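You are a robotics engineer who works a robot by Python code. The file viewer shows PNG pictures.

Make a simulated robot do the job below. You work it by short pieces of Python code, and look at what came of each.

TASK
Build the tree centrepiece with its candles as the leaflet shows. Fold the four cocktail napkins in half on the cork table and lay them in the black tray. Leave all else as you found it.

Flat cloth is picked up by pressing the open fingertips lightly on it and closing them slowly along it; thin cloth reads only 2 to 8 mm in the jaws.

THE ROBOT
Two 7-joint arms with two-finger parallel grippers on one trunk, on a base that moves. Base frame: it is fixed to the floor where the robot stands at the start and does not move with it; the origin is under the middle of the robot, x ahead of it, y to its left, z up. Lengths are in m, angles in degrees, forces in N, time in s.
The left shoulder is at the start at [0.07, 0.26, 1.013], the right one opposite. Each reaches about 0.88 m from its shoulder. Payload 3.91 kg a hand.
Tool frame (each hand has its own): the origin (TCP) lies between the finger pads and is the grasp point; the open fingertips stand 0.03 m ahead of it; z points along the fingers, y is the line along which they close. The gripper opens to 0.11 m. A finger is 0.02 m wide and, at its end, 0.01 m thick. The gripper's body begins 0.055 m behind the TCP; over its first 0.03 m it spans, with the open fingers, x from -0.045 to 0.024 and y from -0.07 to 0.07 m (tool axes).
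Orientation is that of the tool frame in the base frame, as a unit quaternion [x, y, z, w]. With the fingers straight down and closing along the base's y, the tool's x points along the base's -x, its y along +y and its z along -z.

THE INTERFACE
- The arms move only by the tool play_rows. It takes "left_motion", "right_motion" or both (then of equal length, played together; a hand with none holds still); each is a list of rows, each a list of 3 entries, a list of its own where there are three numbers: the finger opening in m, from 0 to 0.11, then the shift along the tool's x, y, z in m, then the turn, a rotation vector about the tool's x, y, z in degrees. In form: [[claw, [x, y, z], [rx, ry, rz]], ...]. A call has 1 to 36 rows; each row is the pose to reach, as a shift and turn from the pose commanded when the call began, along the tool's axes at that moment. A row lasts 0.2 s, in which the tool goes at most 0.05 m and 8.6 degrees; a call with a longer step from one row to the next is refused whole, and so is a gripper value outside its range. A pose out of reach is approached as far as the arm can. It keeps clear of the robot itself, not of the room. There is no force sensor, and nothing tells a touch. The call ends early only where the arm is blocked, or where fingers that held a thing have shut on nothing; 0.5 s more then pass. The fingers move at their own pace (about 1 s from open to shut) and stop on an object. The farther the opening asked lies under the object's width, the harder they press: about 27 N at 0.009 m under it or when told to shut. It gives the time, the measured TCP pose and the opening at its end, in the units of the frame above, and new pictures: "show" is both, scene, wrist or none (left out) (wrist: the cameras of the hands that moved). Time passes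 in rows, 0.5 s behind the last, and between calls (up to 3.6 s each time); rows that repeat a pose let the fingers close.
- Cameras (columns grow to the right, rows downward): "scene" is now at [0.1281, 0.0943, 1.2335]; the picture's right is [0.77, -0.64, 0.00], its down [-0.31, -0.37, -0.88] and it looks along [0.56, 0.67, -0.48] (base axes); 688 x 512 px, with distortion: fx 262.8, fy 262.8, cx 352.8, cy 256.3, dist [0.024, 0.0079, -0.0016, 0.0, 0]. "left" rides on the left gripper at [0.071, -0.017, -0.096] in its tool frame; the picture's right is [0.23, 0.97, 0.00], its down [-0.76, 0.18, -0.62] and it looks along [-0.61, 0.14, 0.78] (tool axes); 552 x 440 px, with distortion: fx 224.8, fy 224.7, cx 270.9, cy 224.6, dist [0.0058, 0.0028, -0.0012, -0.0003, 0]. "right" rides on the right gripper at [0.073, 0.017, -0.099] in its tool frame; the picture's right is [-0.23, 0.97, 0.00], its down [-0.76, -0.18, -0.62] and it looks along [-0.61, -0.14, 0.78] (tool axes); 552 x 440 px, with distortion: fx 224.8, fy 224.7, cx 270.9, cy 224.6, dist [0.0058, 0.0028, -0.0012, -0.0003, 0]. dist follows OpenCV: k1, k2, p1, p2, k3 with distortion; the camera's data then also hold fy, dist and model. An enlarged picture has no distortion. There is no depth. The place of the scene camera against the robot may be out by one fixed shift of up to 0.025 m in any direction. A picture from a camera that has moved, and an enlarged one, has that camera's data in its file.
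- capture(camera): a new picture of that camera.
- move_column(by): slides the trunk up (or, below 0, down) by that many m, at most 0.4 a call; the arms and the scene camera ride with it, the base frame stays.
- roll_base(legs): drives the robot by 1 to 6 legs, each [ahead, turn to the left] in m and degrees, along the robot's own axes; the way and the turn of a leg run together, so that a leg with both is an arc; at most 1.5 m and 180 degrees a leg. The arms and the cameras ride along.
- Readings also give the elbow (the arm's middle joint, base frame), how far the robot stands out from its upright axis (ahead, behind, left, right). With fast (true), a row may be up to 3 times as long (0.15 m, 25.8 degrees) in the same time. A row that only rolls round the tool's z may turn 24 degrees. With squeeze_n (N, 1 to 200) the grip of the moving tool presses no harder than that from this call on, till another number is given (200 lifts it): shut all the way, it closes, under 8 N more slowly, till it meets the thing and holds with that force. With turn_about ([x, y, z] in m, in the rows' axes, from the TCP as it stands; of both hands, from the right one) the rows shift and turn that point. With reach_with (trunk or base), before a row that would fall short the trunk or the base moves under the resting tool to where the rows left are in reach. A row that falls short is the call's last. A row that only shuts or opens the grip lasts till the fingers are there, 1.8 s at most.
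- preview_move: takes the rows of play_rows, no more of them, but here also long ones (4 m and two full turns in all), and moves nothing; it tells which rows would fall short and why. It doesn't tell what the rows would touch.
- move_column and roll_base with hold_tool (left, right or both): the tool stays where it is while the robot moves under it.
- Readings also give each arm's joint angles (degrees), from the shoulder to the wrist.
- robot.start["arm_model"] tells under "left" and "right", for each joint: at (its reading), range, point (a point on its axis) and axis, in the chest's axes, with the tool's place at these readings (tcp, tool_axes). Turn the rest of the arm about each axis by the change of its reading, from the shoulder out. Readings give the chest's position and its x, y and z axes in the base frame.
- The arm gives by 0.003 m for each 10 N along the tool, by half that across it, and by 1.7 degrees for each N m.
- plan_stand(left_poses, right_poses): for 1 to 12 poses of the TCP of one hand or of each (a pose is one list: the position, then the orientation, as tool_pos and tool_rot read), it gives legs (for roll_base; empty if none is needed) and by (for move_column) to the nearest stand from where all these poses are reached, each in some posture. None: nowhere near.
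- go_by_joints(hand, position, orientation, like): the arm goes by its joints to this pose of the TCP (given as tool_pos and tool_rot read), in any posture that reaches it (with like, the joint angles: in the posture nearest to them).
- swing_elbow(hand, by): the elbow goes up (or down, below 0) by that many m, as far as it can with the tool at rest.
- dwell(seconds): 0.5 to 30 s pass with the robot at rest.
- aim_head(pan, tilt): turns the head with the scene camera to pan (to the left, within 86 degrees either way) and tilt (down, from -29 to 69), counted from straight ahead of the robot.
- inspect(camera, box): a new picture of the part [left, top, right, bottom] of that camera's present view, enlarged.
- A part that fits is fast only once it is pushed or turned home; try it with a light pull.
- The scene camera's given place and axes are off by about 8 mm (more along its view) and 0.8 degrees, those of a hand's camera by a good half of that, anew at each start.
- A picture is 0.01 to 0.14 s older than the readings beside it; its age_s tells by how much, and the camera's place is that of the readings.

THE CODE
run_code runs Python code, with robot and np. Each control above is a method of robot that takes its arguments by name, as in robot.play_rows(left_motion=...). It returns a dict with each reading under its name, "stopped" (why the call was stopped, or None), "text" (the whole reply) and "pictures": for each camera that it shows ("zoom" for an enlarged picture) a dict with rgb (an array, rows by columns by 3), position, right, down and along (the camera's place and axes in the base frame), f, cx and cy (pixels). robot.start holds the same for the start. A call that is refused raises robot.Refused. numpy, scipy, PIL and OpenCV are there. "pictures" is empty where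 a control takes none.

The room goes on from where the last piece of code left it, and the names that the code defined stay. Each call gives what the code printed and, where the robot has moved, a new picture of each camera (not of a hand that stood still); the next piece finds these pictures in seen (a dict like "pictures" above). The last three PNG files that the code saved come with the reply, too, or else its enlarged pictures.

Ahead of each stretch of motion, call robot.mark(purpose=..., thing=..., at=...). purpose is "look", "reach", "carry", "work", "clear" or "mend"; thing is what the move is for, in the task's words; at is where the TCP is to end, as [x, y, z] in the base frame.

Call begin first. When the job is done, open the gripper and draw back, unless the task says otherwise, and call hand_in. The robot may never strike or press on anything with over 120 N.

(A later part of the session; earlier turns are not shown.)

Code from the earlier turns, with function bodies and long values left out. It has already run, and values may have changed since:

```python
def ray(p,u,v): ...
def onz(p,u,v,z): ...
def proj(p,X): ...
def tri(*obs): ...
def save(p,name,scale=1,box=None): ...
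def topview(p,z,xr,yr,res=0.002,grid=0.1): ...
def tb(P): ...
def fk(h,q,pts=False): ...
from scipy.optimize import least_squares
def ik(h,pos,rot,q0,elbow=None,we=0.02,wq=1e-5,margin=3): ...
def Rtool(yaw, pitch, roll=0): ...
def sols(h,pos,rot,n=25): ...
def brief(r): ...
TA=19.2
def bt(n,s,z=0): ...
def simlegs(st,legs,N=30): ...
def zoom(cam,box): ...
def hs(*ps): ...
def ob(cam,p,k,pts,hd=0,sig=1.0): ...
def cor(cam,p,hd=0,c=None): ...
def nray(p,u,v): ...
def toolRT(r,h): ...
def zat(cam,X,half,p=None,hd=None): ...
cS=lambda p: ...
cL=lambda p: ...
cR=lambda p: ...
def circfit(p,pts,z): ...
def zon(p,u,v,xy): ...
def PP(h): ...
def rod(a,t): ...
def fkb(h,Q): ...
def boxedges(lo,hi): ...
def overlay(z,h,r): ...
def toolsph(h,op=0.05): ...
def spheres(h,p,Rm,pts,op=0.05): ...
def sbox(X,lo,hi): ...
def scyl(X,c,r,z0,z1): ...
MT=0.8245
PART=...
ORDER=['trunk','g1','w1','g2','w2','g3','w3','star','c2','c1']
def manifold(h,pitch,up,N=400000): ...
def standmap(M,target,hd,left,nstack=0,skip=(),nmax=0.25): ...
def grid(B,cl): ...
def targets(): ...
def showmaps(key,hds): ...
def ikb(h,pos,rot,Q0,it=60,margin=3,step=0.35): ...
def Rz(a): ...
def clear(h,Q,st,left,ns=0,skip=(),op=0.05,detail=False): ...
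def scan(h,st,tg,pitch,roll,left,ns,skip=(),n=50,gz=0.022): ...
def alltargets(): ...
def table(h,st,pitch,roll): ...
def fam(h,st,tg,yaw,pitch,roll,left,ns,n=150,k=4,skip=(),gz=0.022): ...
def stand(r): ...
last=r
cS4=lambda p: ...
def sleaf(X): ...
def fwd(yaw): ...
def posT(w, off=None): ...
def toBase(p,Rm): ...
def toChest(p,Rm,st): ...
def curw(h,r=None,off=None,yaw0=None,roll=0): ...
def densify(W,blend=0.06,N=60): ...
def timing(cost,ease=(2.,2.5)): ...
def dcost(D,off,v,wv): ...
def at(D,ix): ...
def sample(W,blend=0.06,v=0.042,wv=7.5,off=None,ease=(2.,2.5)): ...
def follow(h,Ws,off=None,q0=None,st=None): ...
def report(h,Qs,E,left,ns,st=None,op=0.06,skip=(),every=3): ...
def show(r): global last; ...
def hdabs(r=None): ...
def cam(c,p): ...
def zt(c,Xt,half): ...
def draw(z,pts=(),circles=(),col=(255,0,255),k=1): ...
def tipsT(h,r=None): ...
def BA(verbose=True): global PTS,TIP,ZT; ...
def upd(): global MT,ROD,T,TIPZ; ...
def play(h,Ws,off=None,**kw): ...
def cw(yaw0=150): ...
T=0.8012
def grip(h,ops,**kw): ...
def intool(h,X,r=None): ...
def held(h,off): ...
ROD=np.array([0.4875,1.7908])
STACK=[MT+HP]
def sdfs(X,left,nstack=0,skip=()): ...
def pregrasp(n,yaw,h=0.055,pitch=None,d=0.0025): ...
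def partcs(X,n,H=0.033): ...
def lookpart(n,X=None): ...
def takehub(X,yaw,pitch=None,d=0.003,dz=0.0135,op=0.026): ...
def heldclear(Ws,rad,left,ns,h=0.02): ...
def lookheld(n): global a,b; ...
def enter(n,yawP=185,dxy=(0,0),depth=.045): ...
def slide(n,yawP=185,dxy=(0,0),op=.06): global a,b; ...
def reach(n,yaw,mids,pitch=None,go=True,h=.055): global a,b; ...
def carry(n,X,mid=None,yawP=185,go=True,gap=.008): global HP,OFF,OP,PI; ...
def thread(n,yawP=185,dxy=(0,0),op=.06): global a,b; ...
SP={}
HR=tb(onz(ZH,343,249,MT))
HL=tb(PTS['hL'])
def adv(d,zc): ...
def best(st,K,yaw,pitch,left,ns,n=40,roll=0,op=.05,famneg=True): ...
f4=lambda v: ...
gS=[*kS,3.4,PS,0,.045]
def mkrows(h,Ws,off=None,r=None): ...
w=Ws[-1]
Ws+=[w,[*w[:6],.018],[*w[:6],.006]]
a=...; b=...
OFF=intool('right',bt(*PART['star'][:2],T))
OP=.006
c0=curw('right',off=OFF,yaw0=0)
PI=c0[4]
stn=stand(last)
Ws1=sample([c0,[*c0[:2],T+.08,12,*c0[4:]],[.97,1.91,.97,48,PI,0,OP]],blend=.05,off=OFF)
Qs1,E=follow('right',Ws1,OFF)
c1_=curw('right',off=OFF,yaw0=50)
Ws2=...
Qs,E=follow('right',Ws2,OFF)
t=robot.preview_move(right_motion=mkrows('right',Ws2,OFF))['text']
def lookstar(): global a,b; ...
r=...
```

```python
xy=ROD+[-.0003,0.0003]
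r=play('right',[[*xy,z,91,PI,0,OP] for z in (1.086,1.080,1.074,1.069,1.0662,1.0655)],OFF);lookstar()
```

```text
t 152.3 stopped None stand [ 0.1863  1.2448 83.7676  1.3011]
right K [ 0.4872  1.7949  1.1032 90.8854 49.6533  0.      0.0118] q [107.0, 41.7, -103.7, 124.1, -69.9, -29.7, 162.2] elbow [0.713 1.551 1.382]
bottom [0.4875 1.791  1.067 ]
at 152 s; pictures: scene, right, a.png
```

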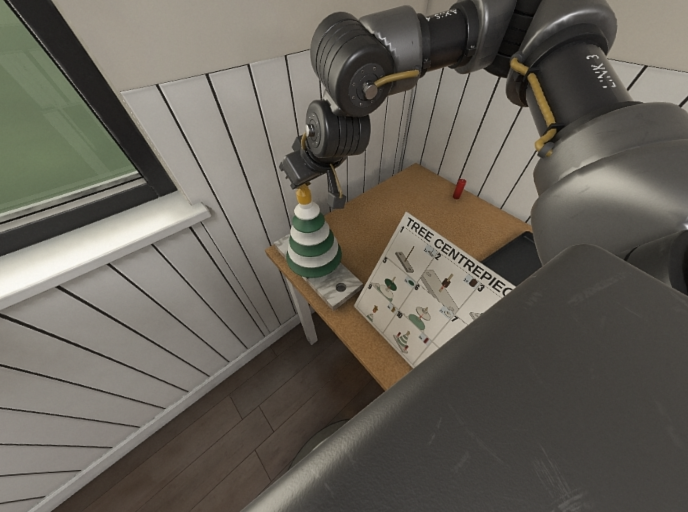

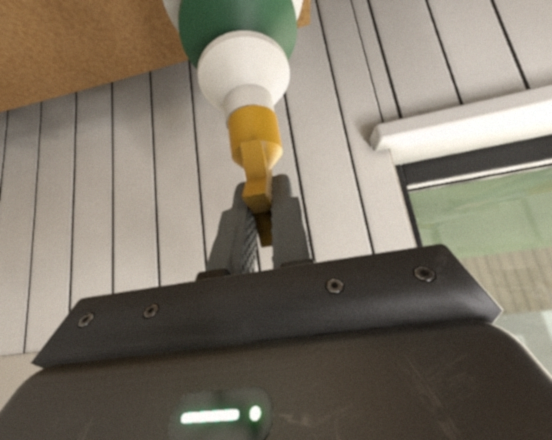

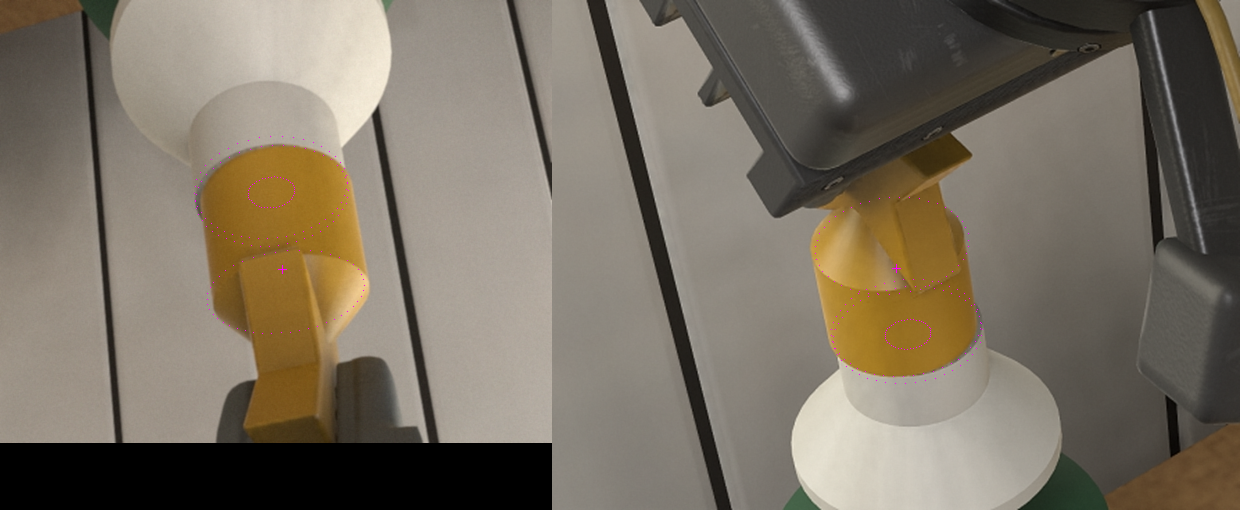

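```python
STACK.append(1.0665)
def cgrasp(n,yaw,pitch,zg,d,h=0,op=.05):return [*(np.array([*PART[n][:2],T+zg+h])+fwd(yaw)*d),yaw,pitch,0,op]
c0=cw(90);c0[6]=.045;PC=58;YC=135
g=cgrasp('c2',YC,PC,.048,-.006);hv=cgrasp('c2',YC,PC,.048,-.006,.065)
WsA=sample([c0,[c0[0],c0[1]-.03,c0[2]+.075,91,PI,0,.05],[.72,1.73,1.12,115,PC,0,.05],[.73,1.64,1.0,YC,PC,0,.05],hv],blend=[0,.03,.08,.05,0]);Qs,E=follow('right',list(WsA)+[g]);report('right',Qs[3:],E[3:],['c1'],8,op=.05,every=3)
p,Rm=posT(g);OFc=Rm.T@(np.array([*PART['c2'][:2],T])-p)
for yp in (50,60,70):
    Ws=sample([[*PART['c2'][:2],T,YC,PC,0,0],[*PART['c2'][:2],T+.06,YC,PC,0,0],[.70,1.74,.96,120,PC,0,0],[.62,1.76,1.16,90,PC,0,0],[.47,1.66,1.16,yp,PC,0,0],[*HR[:2],.92,yp,PC,0,0],[*HR[:2],.813,yp,PC,0,0]],blend=.05,off=OFc)
    Q2,E2=follow('right',Ws,OFc,q0=Qs[-1]);print(yp);report('right',Q2,E2,['c1'],8,op=.03,every=3)
```

```text
0 [115.  57. -99. 127. -70. -14. 146.] [0.77 1.47 1.4 ] e0.000 arm 0.199 st_star tool 0.069 st_star self 0.33
3 [ 113.   73. -101.  113.  -65.    1.  107.] [0.82 1.38 1.35] e0.000 arm 0.196 leaf tool 0.130 leaf self 0.36
6 [ 106.   82. -106.  105.  -59.   12.   74.] [0.83 1.32 1.32] e0.000 arm 0.186 leaf tool 0.077 leaf self 0.36
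9 [  95.   87. -115.  106.  -44.   13.   58.] [0.83 1.29 1.29] e0.000 arm 0.128 leaf tool 0.040 leaf self 0.36
12 [  81.   81. -125.   99.  -21.   11.   55.] [0.83 1.33 1.27] e0.000 arm 0.103 leaf tool 0.079 tray self 0.36
rows 13 max err 0.0000 min arm 0.103 leaf min tool 0.040 leaf @9 max dq 15.0
50
0 [  84.   83. -124.  101.  -25.   11.   55.] [0.83 1.32 1.28] e0.000 arm 0.102 leaf tool 0.072 leaf self 0.36
3 [  96.   81. -115.  105.  -41.    8.   70.] [0.83 1.33 1.3 ] e0.000 arm 0.110 leaf tool 0.027 leaf self 0.36
6 [ 106.   73. -109.  107.  -53.    1.   95.] [0.82 1.38 1.33] e0.000 arm 0.152 leaf tool 0.074 leaf self 0.36
9 [ 119.   64. -103.  116.  -72.   -3.  130.] [0.8  1.42 1.39] e0.000 arm 0.209 leaf tool 0.125 st_star self 0.35
12 [ 130.   50. -106.  126.  -82.   -0.  170.] [0.75 1.46 1.46] e0.026 arm 0.227 leaf tool 0.128 st_star self 0.29
15 [ 134.   40. -112.  115.  -82.   16.  170.] [0.7  1.49 1.51] e0.155 arm 0.227 leaf tool 0.134 st_star self 0.30
18 [ 80.  58. -74. 130. -82. -25. 170.] [0.78 1.48 1.27] e0.159 arm 0.134 leaf tool 0.036 st_star self 0.31
21 [ 41.  48. -55. 127. -82. -62. 170.] [0.73 1.45 1.1 ] e0.111 arm 0.010 leaf tool 0.008 leaf self 0.26
24 [ 32.  38. -56. 116. -82. -76. 170.] [0.68 1.44 1.04] e0.069 arm -0.053 leaf tool -0.002 leaf self 0.23
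rows 25 max err 0.1695 min arm -0.055 leaf min tool -0.002 leaf @24 max dq 23.0
60
0 [  84.   83. -124.  101.  -25.   11.   55.] [0.83 1.32 1.28] e0.000 arm 0.102 leaf tool 0.072 leaf self 0.36
3 [  96.   81. -115.  105.  -41.    8.   70.] [0.83 1.33 1.3 ] e0.000 arm 0.110 leaf tool 0.027 leaf self 0.36
6 [ 106.   73. -109.  108.  -54.    0.   96.] [0.82 1.38 1.33] e0.000 arm 0.153 leaf tool 0.075 leaf self 0.36
9 [ 120.   64. -103.  116.  -72.   -3.  130.] [0.8  1.42 1.39] e0.000 arm 0.209 leaf tool 0.125 st_star self 0.35
12 [ 130.   50. -104.  128.  -82.    1.  170.] [0.74 1.46 1.46] e0.035 arm 0.227 leaf tool 0.129 st_star self 0.29
15 [118.  50. -98. 127. -82.   2. 170.] [0.75 1.49 1.42] e0.139 arm 0.214 st_star tool 0.087 st_star self 0.30
18 [ 72.  56. -73. 133. -82. -35. 170.] [0.77 1.48 1.24] e0.117 arm 0.108 leaf tool 0.042 leaf self 0.29
21 [ 46.  46. -67. 125. -82. -62. 170.] [0.73 1.47 1.11] e0.070 arm 0.004 leaf tool 0.008 leaf self 0.25
23 [ 41.  41. -67. 119. -82. -69. 170.] [0.7  1.47 1.08] e0.049 arm -0.035 leaf tool 0.003 leaf self 0.24
rows 24 max err 0.1389 min arm -0.035 leaf min tool 0.003 leaf @23 max dq 20.0
70
0 [  84.   83. -124.  101.  -25.   11.   55.] [0.83 1.32 1.28] e0.000 arm 0.102 leaf tool 0.072 leaf self 0.36
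3 [  96.   81. -115.  105.  -41.    8.   70.] [0.83 1.33 1.3 ] e0.000 arm 0.110 leaf tool 0.027 leaf self 0.36
6 [ 106.   73. -109.  107.  -53.    1.   95.] [0.82 1.38 1.33] e0.000 arm 0.152 leaf tool 0.074 leaf self 0.36
9 [ 119.   64. -103.  116.  -72.   -3.  130.] [0.8  1.42 1.39] e0.000 arm 0.208 leaf tool 0.125 st_star self 0.35
12 [ 129.   51. -102.  130.  -82.   -0.  170.] [0.75 1.46 1.46] e0.019 arm 0.227 leaf tool 0.129 st_star self 0.28
15 [116.  52. -93. 133. -82.  -1. 170.] [0.75 1.49 1.41] e0.108 arm 0.217 st_star tool 0.092 st_star self 0.28
18 [ 79.  54. -80. 136. -82. -33. 170.] [0.77 1.5  1.26] e0.087 arm 0.123 leaf tool 0.054 leaf self 0.28
21 [ 55.  46. -77. 127. -82. -58. 170.] [0.73 1.49 1.15] e0.045 arm 0.031 leaf tool 0.016 leaf self 0.25
23 [ 50.  42. -77. 122. -82. -65. 170.] [0.71 1.49 1.11] e0.026 arm -0.009 leaf tool 0.008 leaf self 0.23
rows 24 max err 0.1076 min arm -0.009 leaf min tool 0.008 leaf @23 max dq 17.0
at 152 s; pictures: none, as the robot has not moved
```

```python
def sdfs(X,left,nstack=0,skip=()):
    D={'wall':np.minimum(2.03-X[...,1],1.19-X[...,0]),'sill':sbox(X,[-1.2,1.985,.94],[.33,2.1,.99]),'table':sbox(X,[.40,.15,.76],[1.16,1.962,T]),
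       'marble':sbox(X,[.43,1.64,T],[.544,1.942,MT]),'rod':scyl(X,ROD,.005,MT,TIPZ),'leaf':sleaf(X),'tray':sbox(X,[.73,1.08,T],[1.09,1.47,.828])}
    for n in left:
        c=PART[n];D[n]=scyl(X,c,c[2],T,.89)
    for i in range(nstack):
        n=ORDER[i];z=MT+i*.034
        if n=='star':D['st_star']=scyl(X,ROD,.032,z,z+.081);continue
        D['st_'+n]=np.minimum(scyl(X,ROD,PART[n][2],z,z+.007),scyl(X,ROD,(PART[n][2]+.016)/2,z,z+.015))
    for k in skip:D.pop(k,None)
    return D
for d in (-.04,0.0,.04):
  st=adv(d,1.3)
  for pi in (32,38,44,50):
    out=[]
    for y in (180,185,190,195,200):
        K=np.array([*HL[:2],.813+.052])-fwd(y)*.004;v,q=best(st,K,y,pi,[],8,n=25,op=.045)
        a_,t,ds,ka,kt=clear('right',q[None],st,[],8,op=.045,detail=True);out.append('      .      ' if v<-.9 else '%3d/%3d j4=%3d'%(a_[0]*1000,t[0]*1000,q[3]))
    print(d,pi,' | '.join(out))
```

```text
-0.04 32  59/ 16 j4= 48 |  51/ 20 j4= 32 |  35/ 25 j4= 34 |  19/ 29 j4= 28 |       .      
-0.04 38  51/ 14 j4= 32 |  52/ 18 j4= 51 |  37/ 22 j4= 42 |  23/ 27 j4= 28 |   9/ 25 j4= 26
-0.04 44  67/ 12 j4= 58 |  54/ 17 j4= 58 |  40/ 20 j4= 41 |  27/ 24 j4= 49 |  14/ 27 j4= 43
-0.04 50  67/  9 j4= 64 |  55/ 12 j4= 57 |  43/ 16 j4= 51 |  31/ 21 j4= 43 |  20/ 26 j4= 36
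0.0 32  67/ 16 j4= 63 |  51/ 20 j4= 60 |  35/ 25 j4= 46 |  19/ 29 j4= 51 |   4/ 23 j4= 39
0.0 38  67/ 14 j4= 69 |  52/ 18 j4= 55 |  37/ 22 j4= 59 |  23/ 27 j4= 57 |   9/ 25 j4= 47
0.0 44  67/ 12 j4= 70 |  54/ 17 j4= 69 |  40/ 20 j4= 67 |  27/ 24 j4= 61 |  14/ 27 j4= 60
0.0 50  67/  9 j4= 77 |  55/ 12 j4= 74 |  43/ 16 j4= 64 |  31/ 21 j4= 61 |  20/ 26 j4= 61
0.04 32  67/ 16 j4= 70 |  51/ 20 j4= 73 |  35/ 25 j4= 67 |  19/ 29 j4= 65 |   4/ 23 j4= 56
0.04 38  67/ 14 j4= 78 |  52/ 18 j4= 78 |  37/ 22 j4= 71 |  23/ 27 j4= 63 |   9/ 25 j4= 58
0.04 44  67/ 12 j4= 78 |  54/ 17 j4= 81 |  40/ 20 j4= 79 |  27/ 24 j4= 76 |  14/ 27 j4= 68
0.04 50  48/  9 j4= 79 |  55/ 12 j4= 78 |  43/ 16 j4= 79 |  31/ 21 j4= 74 |  20/ 26 j4= 72
at 152 s; pictures: none, as the robot has not moved
```

```python
PC=40;YC=60;stn=stand(last);DV=.14;sh=np.array([*(fwd(stn[2])*DV),0,0,0,0])
g=cgrasp('c1',YC,PC,.052,-.004);hv=np.array(cgrasp('c1',YC,PC,.052,-.004,.065))
c0=cw(90);c0[6]=.05
WsA=sample([c0,[c0[0],c0[1]-.035,c0[2]+.07,91,PI,0,.05],[.80,1.70,1.15,80,45,0,.05],hv-sh],blend=[0,.03,.1,0]);Qs,E=follow('right',WsA);report('right',Qs[2:],E[2:],['c1','c2'],8,op=.05,every=3)
st=stn+[sh[0],sh[1],0,0];Q2,E2=follow('right',sample([hv,g]),q0=Qs[-1],st=st);report('right',Q2,E2,['c2'],8,st=st,every=0)
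p,Rm=posT(g);OFc=Rm.T@(np.array([*PART['c1'][:2],T])-p)
Ws=sample([[*PART['c1'][:2],T,YC,PC,0,0],[*PART['c1'][:2],T+.07,YC,PC,0,0],[.80,1.88,.91,150,PC,0,0],[.62,1.925,.90,188,PC,0,0],[*HL[:2],.86,191,PC,0,0],[*HL[:2],.813,191,PC,0,0]],blend=[0,.05,.08,.05,.015,0],off=OFc)
Q3,E3=follow('right',Ws,OFc,q0=Q2[-1],st=st);report('right',Q3,E3,['c2'],8,st=st,op=.03,every=3);heldclear(at(Ws,np.linspace(0,len(Ws)-1,100))+[0,0,.055,0,0,0,0],.0135,['c2'],8)
```

```text
0 [ 118.   48. -101.  132.  -76.  -19.  167.] [0.74 1.5  1.42] e0.000 arm 0.190 st_star tool 0.063 st_star self 0.28
3 [ 117.   69. -101.  130.  -72.  -20.  146.] [0.81 1.4  1.37] e0.000 arm 0.202 leaf tool 0.114 st_star self 0.35
6 [ 116.   85. -101.  120.  -65.  -17.  123.] [0.83 1.3  1.32] e0.000 arm 0.187 leaf tool 0.131 leaf self 0.36
9 [ 111.   97. -106.  109.  -51.  -15.  105.] [0.83 1.24 1.29] e0.000 arm 0.176 leaf tool 0.160 leaf self 0.35
12 [ 106.  101. -117.   96.  -31.  -11.   94.] [0.82 1.2  1.27] e0.000 arm 0.170 leaf tool 0.188 wall self 0.35
15 [ 103.   96. -138.   77.   -6.    0.   98.] [0.83 1.23 1.27] e0.000 arm 0.166 wall tool 0.104 wall self 0.35
17 [  91.   89. -145.   66.   10.    4.  111.] [0.83 1.27 1.28] e0.000 arm 0.140 wall tool 0.074 wall self 0.36
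rows 18 max err 0.0000 min arm 0.140 wall min tool 0.063 st_star @0 max dq 10.0
3 [  64.   76. -144.   52.   30.    1.  132.] [0.84 1.47 1.23] e0.000 arm 0.125 wall tool 0.059 wall self 0.36
rows 4 max err 0.0000 min arm 0.125 wall min tool 0.059 wall @1 max dq 10.0
0 [  70.   79. -145.   57.   27.    2.  127.] [0.84 1.46 1.25] e0.000 arm 0.125 wall tool 0.059 wall self 0.36
3 [  92.   91. -139.   70.    7.   14.   98.] [0.85 1.4  1.28] e0.000 arm 0.134 wall tool 0.093 wall self 0.36
6 [  93.   88. -138.   70.    5.   28.   85.] [0.85 1.42 1.28] e0.000 arm 0.143 wall tool 0.140 wall self 0.36
9 [  95.   81. -139.   68.    2.   42.   74.] [0.84 1.47 1.28] e0.000 arm 0.154 wall tool 0.156 table self 0.36
12 [  94.   70. -141.   62.    2.   56.   67.] [0.83 1.54 1.29] e0.000 arm 0.177 wall tool 0.145 wall self 0.36
15 [  93.   57. -144.   58.    4.   66.   61.] [0.8  1.61 1.29] e0.000 arm 0.135 wall tool 0.089 wall self 0.35
18 [  92.   43. -145.   55.    1.   73.   52.] [0.74 1.69 1.29] e0.000 arm 0.048 wall tool 0.040 wall self 0.34
21 [  92.   36. -144.   68.   -1.   61.   51.] [0.71 1.72 1.29] e0.000 arm 0.034 wall tool 0.036 wall self 0.32
24 [  84.   31. -141.   64.    1.   57.   51.] [0.68 1.73 1.24] e0.000 arm 0.036 wall tool 0.029 st_w2 self 0.31
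rows 25 max err 0.0000 min arm 0.032 wall min tool 0.029 st_w2 @23 max dq 14.0
held: {'marble': 0.04, 'st_g1': 0.025, 'st_w1': 0.035, 'st_g2': 0.049}
at 152 s; pictures: none, as the robot has not moved
```

```python
PC=43;YC=55
g=cgrasp('c1',YC,PC,.052,-.004);hv=np.array(cgrasp('c1',YC,PC,.052,-.004,.065))
c0=cw(90);c0[6]=.05
WsA=[c0]+list(sample([c0,[c0[0],c0[1]-.02,c0[2]+.062,91,PI,0,.05],[.62,1.75,1.18,95,48,0,.05],[.82,1.69,1.13,80,45,0,.05],hv-sh],blend=[0,.02,.06,.1,0]));Qs,E=follow('right',WsA);report('right',Qs[2:],E[2:],['c1','c2'],8,op=.05,every=3);print(Qs[:,6].max())
t=robot.preview_move(right_motion=mkrows('right',WsA))['text'];print(t)
if 'every row' in t:
    robot.mark(purpose='clear',thing='star of the tree',at=toBase(*posT(WsA[4]))[0].tolist())
    r=play('right',WsA)
    assert not r['stopped']
    b=zt('scene',[*ROD,1.09],32)
    robot.mark(purpose='reach',thing='candle',at=toBase(*posT(g))[0].tolist())
    r=robot.roll_base(legs=[[DV,0]]);show(r)
    X=np.array([*PART['c1'][:2],T]);a=zt('right',X+[0,0,.04],90);save(hs(draw(a,tipsT('right')+[X+[0,0,.075]],[(X,.0135),(X+[0,0,.075],.0135)]),b),'a.png')
```

```text
0 [ 114.   43. -101.  128.  -74.  -22.  166.] [0.72 1.53 1.42] e0.000 arm 0.161 st_star tool 0.042 st_star self 0.29
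3 [116.  65. -99. 126. -69. -15. 140.] [0.8  1.42 1.38] e0.000 arm 0.206 leaf tool 0.092 st_star self 0.35
6 [ 115.   81. -100.  121.  -65.  -14.  123.] [0.83 1.33 1.33] e0.000 arm 0.190 leaf tool 0.129 leaf self 0.36
9 [ 112.   93. -103.  112.  -57.  -15.  109.] [0.83 1.26 1.3 ] e0.000 arm 0.180 leaf tool 0.148 leaf self 0.36
12 [ 106.  100. -112.  101.  -40.  -14.   98.] [0.82 1.22 1.28] e0.000 arm 0.172 leaf tool 0.191 leaf self 0.35
15 [ 102.   98. -126.   85.  -20.   -7.   97.] [0.83 1.22 1.28] e0.000 arm 0.173 leaf tool 0.133 wall self 0.35
18 [  95.   90. -142.   69.    0.    0.  111.] [0.83 1.27 1.28] e0.000 arm 0.148 wall tool 0.077 wall self 0.36
rows 19 max err 0.0000 min arm 0.148 wall min tool 0.042 st_star @0 max dq 10.0
166.30641686467493
every row is in reach
t 157.0 stopped None stand [ 0.1866  1.2452 83.7731  1.3012]
right K [ 1.0781  1.569   0.917  55.0055 43.17    0.      0.0498] q [82.4, 89.6, -129.6, 69.0, 0.0, 0.0, 110.7] elbow [0.832 1.269 1.278]
t 158.5 stopped None stand [ 0.2014  1.3802 83.7731  1.3012]
right K [ 1.0932  1.7049  0.9184 55.0141 43.0228  0.      0.0498] q [82.5, 89.6, -129.5, 69.1, -0.1, -0.1, 110.6] elbow [0.847 1.407 1.278]
at 158 s; pictures: scene, right, left, a.png
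```

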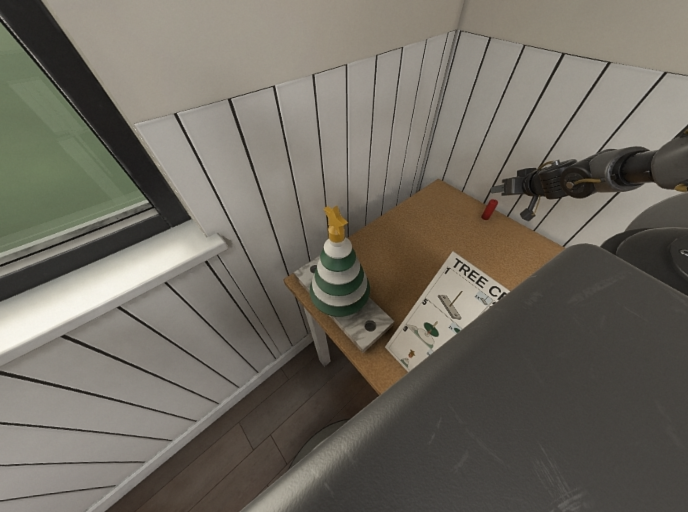

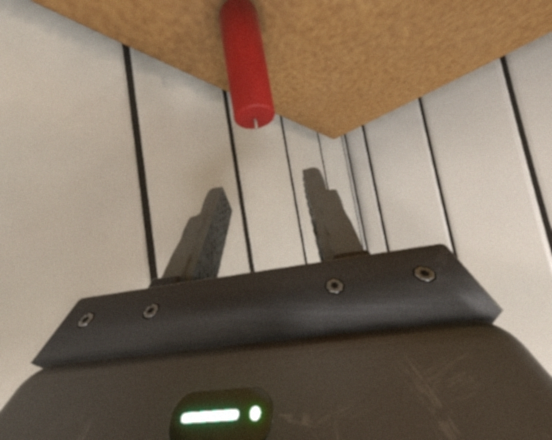

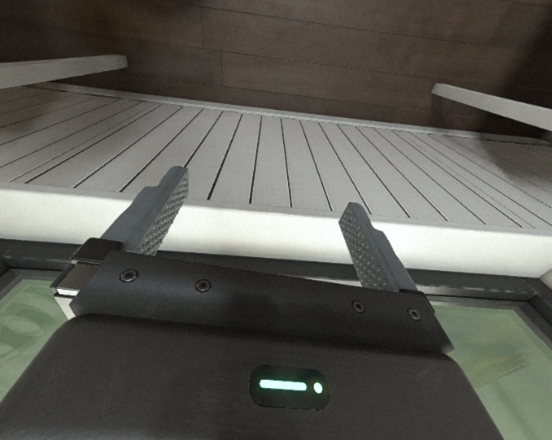

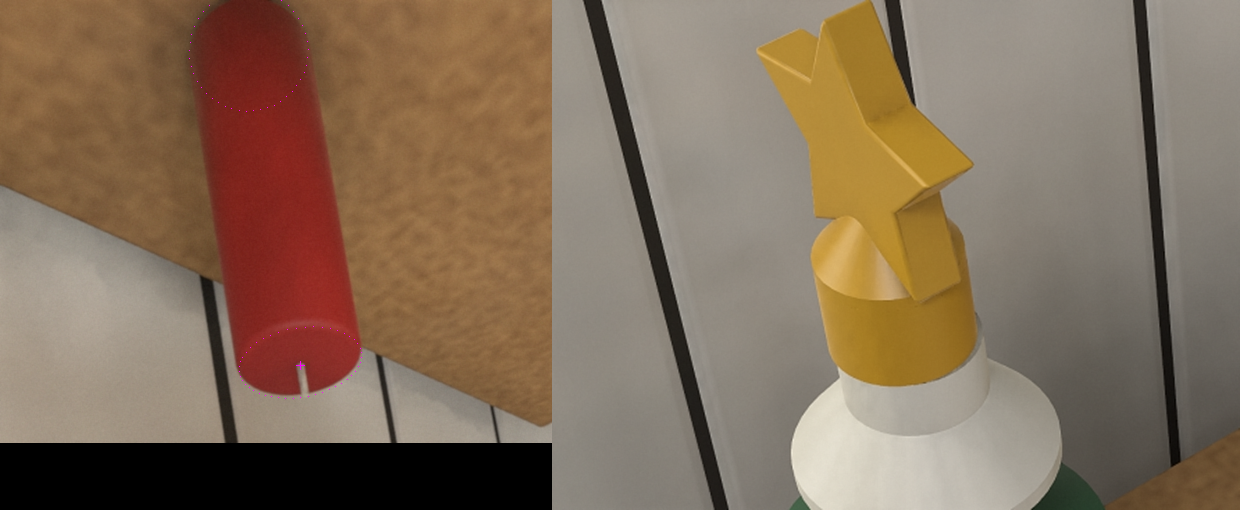

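```python
Ws=list(sample([cw(55),[*g[:6],.045]],v=.028));w=Ws[-1];Ws+=[w,[*w[:6],.033],[*w[:6],.023]]
r=play('right',Ws)
X=np.array([*PART['c1'][:2],T]);a0=zt('right',X+[0,0,.04],110);a0=draw(a0,[],[(X,.0135),(X+[0,0,.075],.0135)])
OFF=intool('right',bt(*X));OFF[1]=0.0001;OP=.023
c0=curw('right',off=OFF,yaw0=55);c0[6]=OP;PI=c0[4];print(OFF,c0)
Ws=sample([c0,[*c0[:2],T+.07,YC,PI,0,OP],[.80,1.87,.91,145,PI,0,OP],[.62,1.92,.90,186,PI,0,OP],[*HL[:2],.865,191,PI,0,OP],[*HL[:2],MT+.008,191,PI,0,OP]],blend=[0,.05,.08,.05,.015,0],off=OFF)
Q3,E3=follow('right',Ws,OFF);report('right',Q3,E3,['c2'],8,op=.03,every=4)
t=robot.preview_move(right_motion=mkrows('right',Ws,OFF))['text'];print(t)
def lookcandle(H):
    global a,b
    B_=held('right',OFF);cs=[(B_,.0135),(B_+[0,0,.075],.0135),([*H[:2],MT],.015)];print('bottom',B_)
    a=zt('right',B_,55);b=zt('scene',B_+[0,0,.02],20);save(hs(draw(a,[],cs),draw(b,[],cs)),'a.png')
if 'every row' in t and abs(r['right_opening']-.027)<.003:
    robot.mark(purpose='carry',thing='candle',at=toBase(*posT([*HL[:2],.813,191,PI,0],OFF))[0].tolist())
    r=play('right',Ws,OFF);lookcandle(HL)
save(a0,'b.png')
```

```text
t 160.6 stopped None stand [ 0.2017  1.3836 83.7731  1.301 ]
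right K [ 1.093   1.7097  0.8522 54.9697 43.2903  0.      0.027 ] q [59.5, 79.7, -124.9, 58.0, 14.4, 0.5, 122.7] elbow [0.841 1.455 1.239]
[0.0448 0.0001 0.0666] [ 1.0945  1.7117  0.8012 54.9697 43.2903  0.      0.023 ]
0 [  64.   83. -124.   61.   11.    1.  119.] [0.84 1.44 1.25] e0.000 arm 0.132 wall tool 0.061 wall self 0.36
4 [  76.   91. -117.   74.   -2.   13.   92.] [0.85 1.4  1.28] e0.000 arm 0.150 wall tool 0.118 wall self 0.36
8 [  80.   86. -114.   74.  -13.   30.   71.] [0.85 1.43 1.28] e0.000 arm 0.168 wall tool 0.161 table self 0.36
12 [  87.   73. -117.   67.  -27.   47.   50.] [0.83 1.52 1.28] e0.000 arm 0.176 leaf tool 0.145 wall self 0.36
16 [  92.   55. -128.   62.  -32.   60.   34.] [0.79 1.63 1.29] e0.000 arm 0.110 wall tool 0.077 wall self 0.35
20 [  90.   40. -128.   67.  -31.   58.   31.] [0.72 1.71 1.28] e0.000 arm 0.039 wall tool 0.039 wall self 0.33
23 [  84.   35. -125.   68.  -29.   51.   33.] [0.7  1.72 1.25] e0.000 arm 0.038 wall tool 0.027 st_w2 self 0.32
rows 24 max err 0.0000 min arm 0.038 wall min tool 0.027 st_w2 @23 max dq 8.0
every row is in reach
t 165.8 stopped None stand [ 0.2021  1.3841 83.7676  1.3021]
right K [  0.4885   1.91     0.8874 191.0245  43.1905   0.       0.0267] q [83.5, 35.3, -123.4, 68.1, -30.1, 50.6, 32.0] elbow [0.699 1.722 1.249]
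bottom [0.486  1.9095 0.8363]
at 166 s; pictures: scene, right, left, a.png, b.png
```

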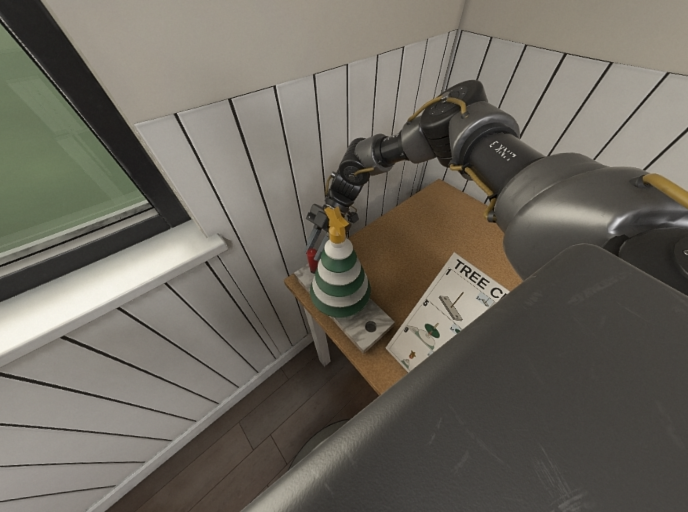

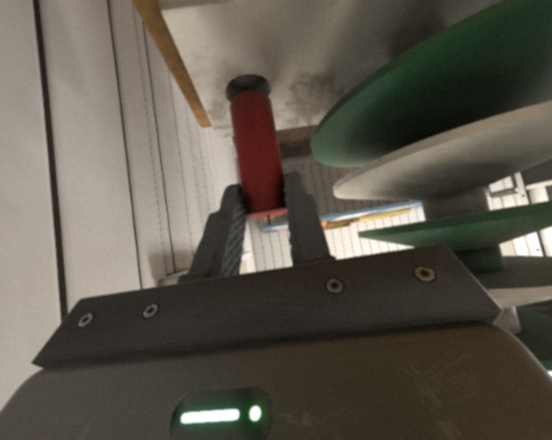

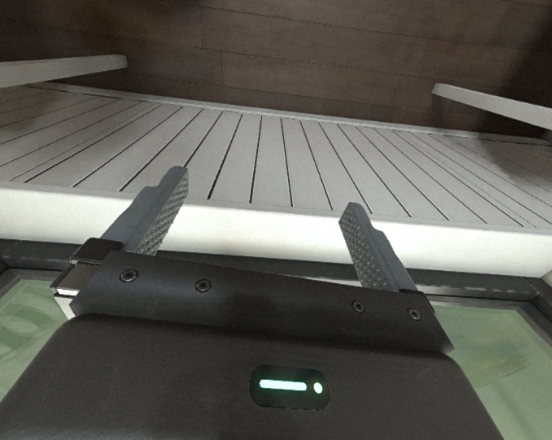

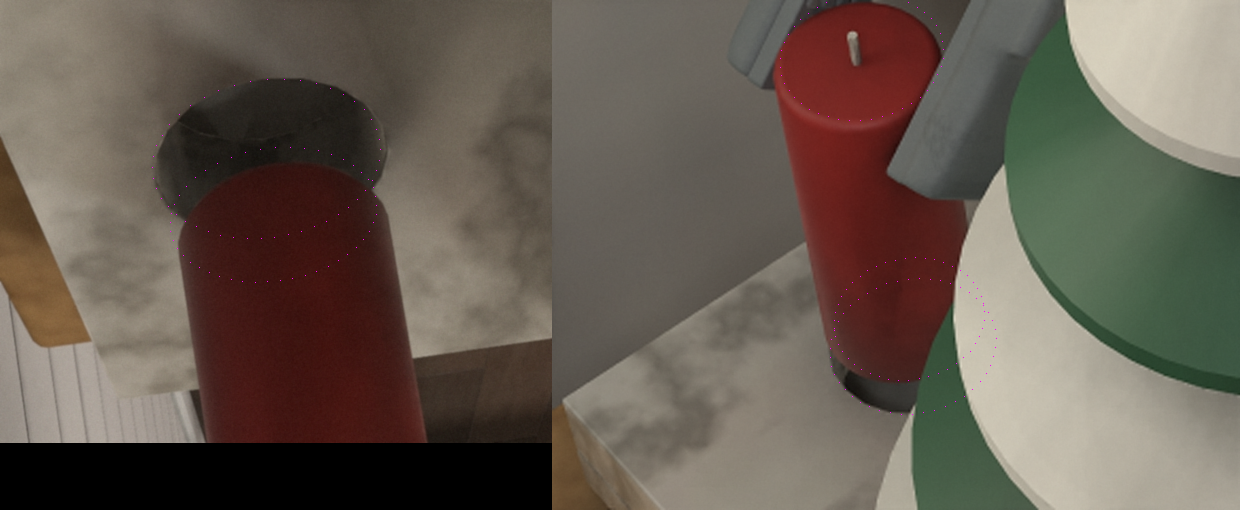

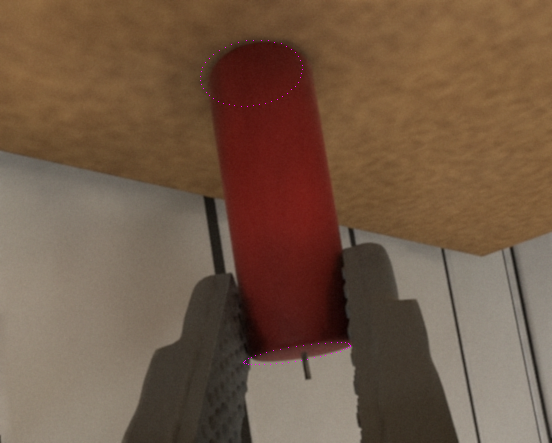

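```python
def fitcyl(obs,X0,rad=.0135,axis=()):
    def f(x):
        P0=bt(x[0],x[1],X0[2]);dv=Rz(TA)@np.array([x[2],x[3],1.]);dv/=np.linalg.norm(dv);e=[]
        for p,u,v in obs:
            o,d=ray(p,u,v);n_=np.cross(d,dv);e.append(abs((o-P0)@n_)/np.linalg.norm(n_)-x[4])
        for p,u,v in axis:
            o,d=ray(p,u,v);n_=np.cross(d,dv);e.append(((o-P0)@n_)/np.linalg.norm(n_))
        return np.r_[e,x[2]*.003,x[3]*.003,(x[4]-rad)*.5]
    s=least_squares(f,[X0[0],X0[1],0,0,rad],x_scale=[1e-3,1e-3,1e-2,1e-2,1e-3]);return s.x,s.fun
B_=held('right',OFF)
x,e=fitcyl([(a,180,250),(a,205,440),(a,389,222),(a,426,440),(b,224,80),(b,274,340),(b,414,205)],B_,axis=[(b,304,64)]);print(x,e.round(4),B_)
c,r_,e_=circfit(a,[(156,180),(387,145),(280,78),(200,97),(350,92),(172,210),(378,184)],MT);print('hole hand',tb(c),r_,e_)
Pn=np.array([tb(onz(b,u,v,MT))[:2] for u,v in[(278,360),(298,396),(348,412)]]);print(np.linalg.norm(Pn-tb(c)[:2],axis=1),np.linalg.norm(Pn-HL[:2],axis=1),HL);HLm=tb(c)
```

```text
[0.4841 1.9084 0.0109 0.0105 0.0139] [-0.0001  0.0001 -0.0001  0.0001 -0.0002  0.0001  0.0002 -0.0003  0.      0.      0.0002] [0.486  1.9095 0.8363]
hole hand [0.4853 1.9086 0.8285] 0.015412393136846215 0.0003031304159631931
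[0.0151 0.0149 0.0141] [0.015  0.0152 0.0147] [0.4856 1.9093 0.8283]
at 166 s; pictures: none, as the robot has not moved
```

```python
OFF=intool('right',bt(x[0],x[1],B_[2]));HLm=np.array([.4853,1.9088])
r=play('right',[[*HLm,z,191,PI,0,OP] for z in (.833,.829,.824,.819,.8155,.8145)],OFF);lookcandle(HLm)
```

```text
t 167.2 stopped None stand [ 0.2016  1.384  83.7731  1.3021]
right K [  0.4891   1.9109   0.8663 191.0029  43.6177   0.       0.0267] q [81.1, 33.5, -123.8, 64.3, -29.4, 51.5, 31.1] elbow [0.689 1.726 1.234]
bottom [0.4851 1.9091 0.8153]
at 167 s; pictures: scene, right, a.png
```

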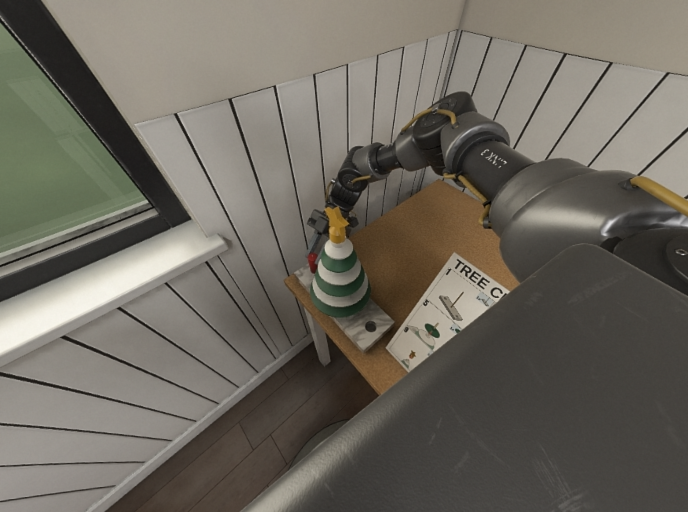

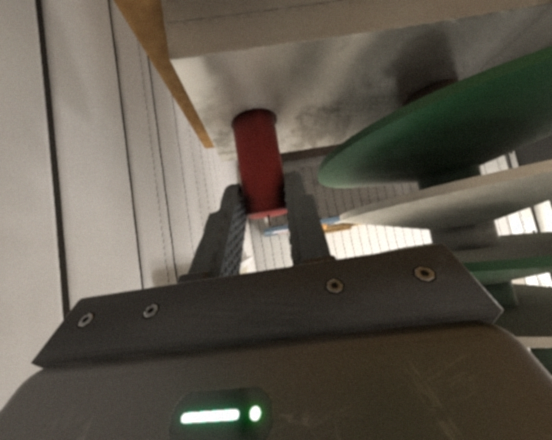

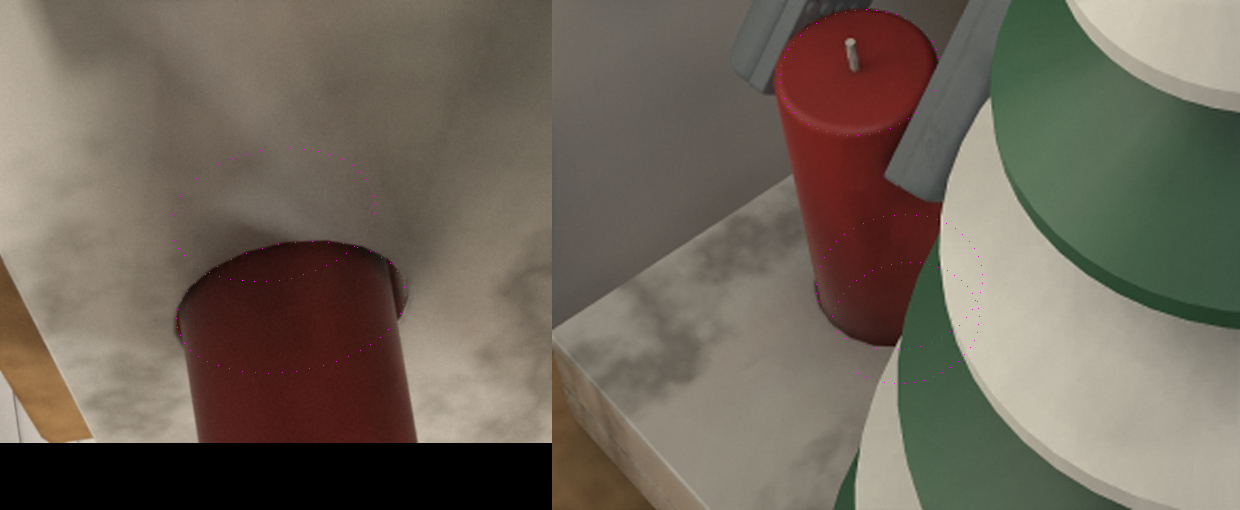

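```python
PC=58;YC=150
g=cgrasp('c2',YC,PC,.050,-.006);hv=cgrasp('c2',YC,PC,.050,-.006,.065)
c0=cw(190);c0[6]=.039
WsA=[c0]+list(sample([c0,[.56,1.919,.885,190,43.5,0,.04],[.66,1.91,.93,185,46,0,.045],[.76,1.72,.97,160,55,0,.05],hv],blend=[0,.03,.05,.06,0]));Qs,E=follow('right',WsA+[g]);report('right',Qs[:-1],E[:-1],['c2'],8,op=.045,every=3);report('right',Qs[-1:],E[-1:],[],8,op=.045,every=0)
p,Rm=posT(g);OFc=Rm.T@(np.array([*PART['c2'][:2],T])-p);qg=Qs[-1]
stn=stand(last)
for back in (.2,.27,.34):
  for yp in (65,80,100):
    dv=fwd(stn[2])[:2]*back;st=stn.copy();st[:2]-=dv
    Wa=sample([[*PART['c2'][:2],T,YC,PC,0,0],[*PART['c2'][:2],T+.05,YC,PC,0,0],[.74,1.72,.93,130,PC,0,0],[.71+dv[0],1.67+dv[1]*.85,1.02,100,PC,0,0]],blend=.05,off=OFc);Qa,Ea=follow('right',Wa,OFc,q0=qg)
    w=Wa[-1].copy();w[:2]-=dv
    Wb=sample([w,[.60,1.675,1.04,yp,PC,0,0],[*HR[:2],1.0,yp,PC,0,0],[*HR[:2],.814,yp,PC,0,0]],blend=.04,off=OFc);Qb,Eb=follow('right',Wb,OFc,q0=Qa[-1],st=st)
    print(back,yp,'lift err %.3f'%Ea.max());report('right',Qb,Eb,[],8,st=st,op=.03,every=0)
```

```text
0 [  81.   34. -124.   64.  -29.   51.   31.] [0.69 1.73 1.23] e0.000 arm 0.037 wall tool 0.023 st_w1 self 0.32
3 [  85.   37. -130.   56.  -31.   63.   26.] [0.71 1.71 1.25] e0.000 arm 0.037 wall tool 0.036 wall self 0.32
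6 [  95.   52. -134.   67.  -36.   58.   25.] [0.78 1.64 1.3 ] e0.000 arm 0.108 wall tool 0.094 wall self 0.35
9 [ 110.   76. -136.   90.  -47.   39.   27.] [0.84 1.5  1.32] e0.000 arm 0.189 leaf tool 0.122 leaf self 0.36
12 [ 118.  101. -134.  109.  -60.   19.   30.] [0.84 1.35 1.26] e0.000 arm 0.150 leaf tool 0.071 leaf self 0.35
14 [ 116.  109. -133.  115.  -61.   13.   31.] [0.82 1.3  1.24] e0.000 arm 0.126 leaf tool 0.063 leaf self 0.34
rows 15 max err 0.0000 min arm 0.033 wall min tool 0.023 st_w1 @0 max dq 10.0
0 [ 102.   98. -145.  109.  -34.   14.   30.] [0.84 1.35 1.27] e0.000 arm 0.121 leaf tool 0.086 table self 0.35
rows 1 max err 0.0000 min arm 0.121 leaf min tool 0.086 table @0 max dq 0
0.2 65 lift err 0.000
12 [ 55.  37. -77. 110. -82. -60. 170.] [0.68 1.47 1.13] e0.020 arm -0.002 leaf tool 0.021 leaf self 0.28
rows 13 max err 0.0730 min arm -0.002 leaf min tool 0.021 leaf @12 max dq 18.0
0.2 80 lift err 0.000
11 [ 64.  42. -91. 115. -67. -55. 156.] [0.7  1.47 1.17] e0.000 arm 0.036 leaf tool 0.019 leaf self 0.28
rows 12 max err 0.0266 min arm 0.036 leaf min tool 0.019 leaf @11 max dq 20.0
0.2 100 lift err 0.000
11 [  81.   47. -119.  116.  -31.  -42.  123.] [0.73 1.47 1.24] e0.000 arm 0.042 leaf tool 0.003 leaf self 0.30
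rows 12 max err 0.0000 min arm 0.042 leaf min tool 0.003 leaf @11 max dq 8.0
0.27 65 lift err 0.000
12 [ 65.  32. -85.  97. -75. -53. 166.] [0.65 1.44 1.16] e0.000 arm 0.023 leaf tool 0.036 leaf self 0.30
rows 13 max err 0.0403 min arm 0.023 leaf min tool 0.036 leaf @12 max dq 19.0
0.27 80 lift err 0.000
11 [  85.   34. -120.  102.  -45.  -41.  154.] [0.66 1.46 1.26] e0.000 arm 0.089 leaf tool 0.019 leaf self 0.32
rows 12 max err 0.0000 min arm 0.089 leaf min tool 0.019 leaf @11 max dq 15.0
0.27 100 lift err 0.000
11 [  83.   41. -120.  103.  -30.  -32.  122.] [0.7  1.43 1.25] e0.000 arm 0.050 leaf tool 0.003 leaf self 0.33
rows 12 max err 0.0000 min arm 0.050 leaf min tool 0.003 leaf @11 max dq 6.0
0.34 65 lift err 0.000
12 [  76.   27. -101.   82.  -59.  -40.  157.] [0.61 1.41 1.21] e0.000 arm 0.071 leaf tool 0.036 leaf self 0.30
rows 13 max err 0.0023 min arm 0.071 leaf min tool 0.036 leaf @12 max dq 13.0
0.34 80 lift err 0.000
11 [  85.   29. -120.   87.  -41.  -31.  147.] [0.63 1.41 1.26] e0.000 arm 0.089 leaf tool 0.019 leaf self 0.31
rows 12 max err 0.0000 min arm 0.089 leaf min tool 0.019 leaf @11 max dq 12.0
0.34 100 lift err 0.000
11 [  84.   35. -119.   87.  -30.  -21.  120.] [0.66 1.38 1.25] e0.000 arm 0.054 leaf tool 0.003 leaf self 0.32
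rows 12 max err 0.0000 min arm 0.054 leaf min tool 0.003 leaf @11 max dq 5.0
at 167 s; pictures: none, as the robot has not moved
```

```python
YC=160;g=cgrasp('c2',YC,PC,.050,-.006);hv=cgrasp('c2',YC,PC,.050,-.006,.065)
WsA=[c0]+list(sample([c0,[.56,1.919,.885,190,43.5,0,.04],[.66,1.90,.93,185,46,0,.045],[.75,1.72,.96,168,55,0,.05],hv],blend=[0,.03,.05,.06,0]));Qs,E=follow('right',WsA+[g]);report('right',Qs[:-1],E[:-1],['c2'],8,op=.045,every=0);report('right',Qs[-1:],E[-1:],[],8,op=.045,every=0)
t=robot.preview_move(right_motion=mkrows('right',WsA+[g]))['text'];print(t)
if 'every row' in t:
    robot.mark(purpose='reach',thing='second candle',at=toBase(*posT(g))[0].tolist())
    r=play('right',WsA)
    X=np.array([*PART['c2'][:2],T]);a=zt('right',X+[0,0,.05],90);b=zt('scene',[*HLm,.87],20);save(hs(draw(a,tipsT('right')+[X+[0,0,.075]],[(X,.0139),(X+[0,0,.075],.0139)]),draw(b,[],[([*HLm,.888],.0139)])),'a.png')
```

```text
14 [ 119.  105. -136.  111.  -64.   17.   22.] [0.83 1.33 1.25] e0.000 arm 0.134 leaf tool 0.066 c2 self 0.35
rows 15 max err 0.0000 min arm 0.033 wall min tool 0.023 st_w1 @0 max dq 9.0
0 [ 102.   94. -145.  106.  -36.   18.   22.] [0.84 1.38 1.28] e0.000 arm 0.129 leaf tool 0.086 table self 0.35
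rows 1 max err 0.0000 min arm 0.129 leaf min tool 0.086 table @0 max dq 0
every row is in reach
t 170.7 stopped None stand [ 0.2017  1.384  83.7731  1.3011]
right K [  0.7214   1.607    0.9148 160.076   57.8415   0.       0.0498] q [95.7, 100.8, -122.1, 112.1, -52.8, 19.0, 24.0] elbow [0.838 1.341 1.28 ]
at 171 s; pictures: scene, right, a.png
```

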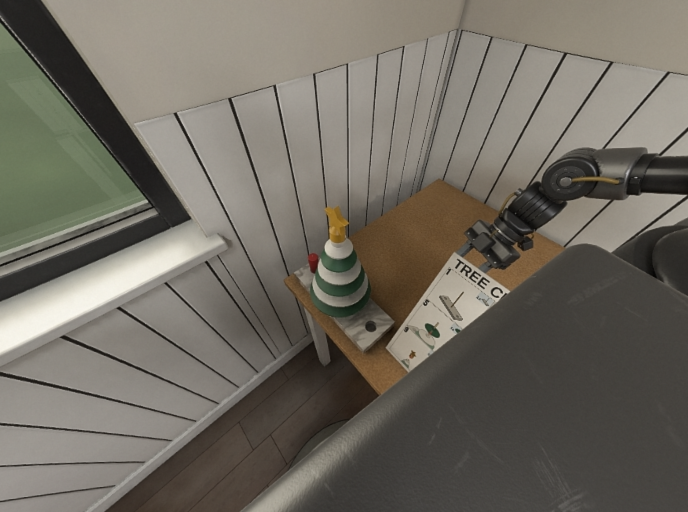

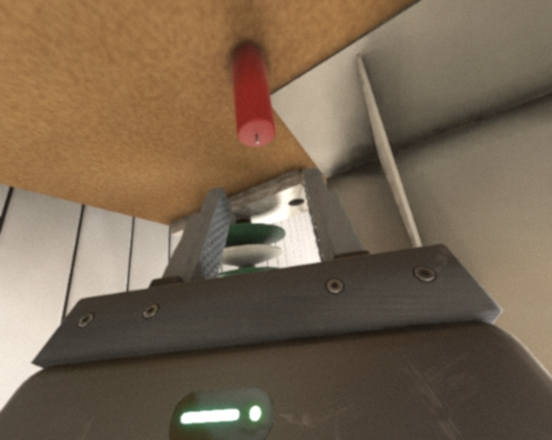

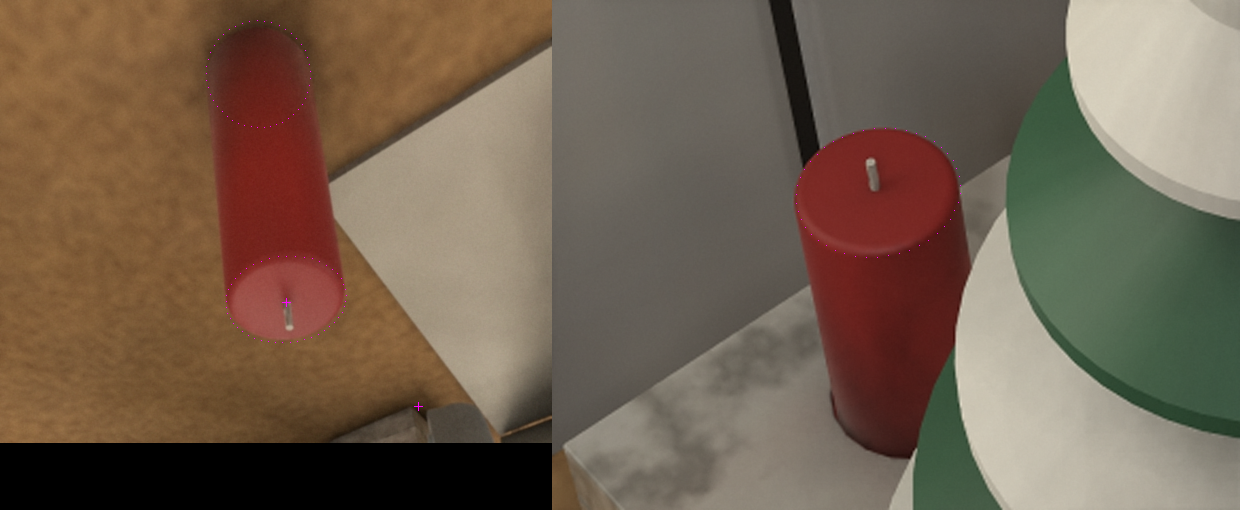

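```python
Ws=list(sample([cw(160),[*g[:6],.045]],v=.028));w=Ws[-1];Ws+=[w,[*w[:6],.033],[*w[:6],.023]]
r=play('right',Ws)
X=np.array([*PART['c2'][:2],T]);a0=zt('right',X+[0,0,.04],110);save(draw(a0,[],[(X,.0139),(X+[0,0,.075],.0139)]),'b.png')
OFF=intool('right',bt(*X));OFF[1]=0.0001;OP=.023
c0=curw('right',off=OFF,yaw0=160);c0[6]=OP;PI=c0[4];print(OFF,c0)
Wa=sample([c0,[c0[0],c0[1],T+.04,YC,PI,0,OP],[.745,1.70,.90,145,PI,0,OP],[.72,1.71,1.0,115,PI,0,OP]],blend=[0,.03,.05,0],off=OFF);Qa,Ea=follow('right',Wa,OFF);report('right',Qa,Ea,[],8,op=.03,every=3)
q=Qa[-1];stn=stand(last)
for back in np.linspace(.04,.32,8):
    st=stn.copy();st[:2]-=fwd(stn[2])[:2]*back;Q_,E_=follow('right',[Wa[-1]],OFF,q0=q,st=st);q=Q_[-1]
report('right',Q_,E_,[],8,st=st,op=.03,every=0)
Wb=sample([Wa[-1],[.63,1.69,1.05,90,PI,0,OP],[*HR[:2],1.02,76,PI,0,OP],[*HR[:2],.90,72,PI,0,OP],[*HR[:2],.814,72,PI,0,OP]],blend=.04,off=OFF);Qb,Eb=follow('right',Wb,OFF,q0=q,st=st);report('right',Qb,Eb,[],8,st=st,op=.03,every=2)
heldclear(at(Wb,np.linspace(0,len(Wb)-1,100))+[0,0,.055,0,0,0,0],.014,[],8);heldclear(at(Wb,np.linspace(0,len(Wb)-1,100)),.014,[],8)
```

```text
t 173.2 stopped None stand [ 0.2017  1.3838 83.7731  1.3011]
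right K [  0.7201   1.6068   0.8507 159.9183  58.0637   0.       0.027 ] q [89.0, 92.9, -133.7, 106.1, -34.3, 18.4, 23.4] elbow [0.845 1.387 1.28 ]
[0.031  0.0001 0.0747] [  0.7149   1.6084   0.8012 159.9183  58.0637   0.       0.023 ]
0 [  91.   96. -131.  108.  -40.   18.   23.] [0.84 1.37 1.28] e0.000 arm 0.127 leaf tool 0.095 leaf self 0.35
3 [  99.   96. -118.  108.  -51.   18.   42.] [0.84 1.38 1.28] e0.000 arm 0.155 leaf tool 0.072 leaf self 0.35
6 [ 107.  101. -107.  123.  -60.    6.   74.] [0.84 1.34 1.28] e0.000 arm 0.160 leaf tool 0.073 leaf self 0.35
8 [ 109.  102. -103.  129.  -65.    3.   87.] [0.84 1.34 1.28] e0.000 arm 0.168 leaf tool 0.075 leaf self 0.35
rows 9 max err 0.0000 min arm 0.127 leaf min tool 0.072 leaf @4 max dq 11.0
0 [ 100.   51. -110.   61.  -50.   21.   78.] [0.74 1.33 1.33] e0.000 arm 0.168 leaf tool 0.075 leaf self 0.34
rows 1 max err 0.0000 min arm 0.168 leaf min tool 0.075 leaf @0 max dq 0
0 [ 100.   52. -109.   67.  -50.   16.   83.] [0.74 1.33 1.34] e0.000 arm 0.164 leaf tool 0.071 leaf self 0.34
2 [ 103.   54. -104.   84.  -56.   -1.  108.] [0.74 1.32 1.35] e0.000 arm 0.163 leaf tool 0.076 leaf self 0.35
4 [ 104.   48. -103.   97.  -65.  -14.  136.] [0.72 1.35 1.36] e0.000 arm 0.174 leaf tool 0.080 leaf self 0.34
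6 [ 102.   37. -103.  103.  -72.  -22.  160.] [0.67 1.4  1.36] e0.000 arm 0.173 st_star tool 0.086 st_star self 0.32
8 [  94.   33. -106.  100.  -68.  -30.  166.] [0.65 1.42 1.32] e0.000 arm 0.147 st_star tool 0.086 st_star self 0.32
10 [  85.   31. -109.   94.  -59.  -36.  161.] [0.64 1.42 1.26] e0.000 arm 0.123 leaf tool 0.050 leaf self 0.31
12 [  81.   30. -111.   89.  -52.  -38.  156.] [0.63 1.42 1.23] e0.000 arm 0.093 leaf tool 0.027 leaf self 0.31
rows 13 max err 0.0000 min arm 0.093 leaf min tool 0.027 leaf @12 max dq 15.0
held: {'marble': 0.041, 'leaf': 0.051, 'st_g1': 0.024, 'st_w1': 0.034, 'st_g2': 0.044, 'st_w2': 0.054}
held: {'marble': -0.013, 'leaf': 0.042, 'st_g1': 0.024, 'st_w1': 0.034, 'st_g2': 0.044, 'st_w2': 0.054}
at 173 s; pictures: scene, right, b.png
```

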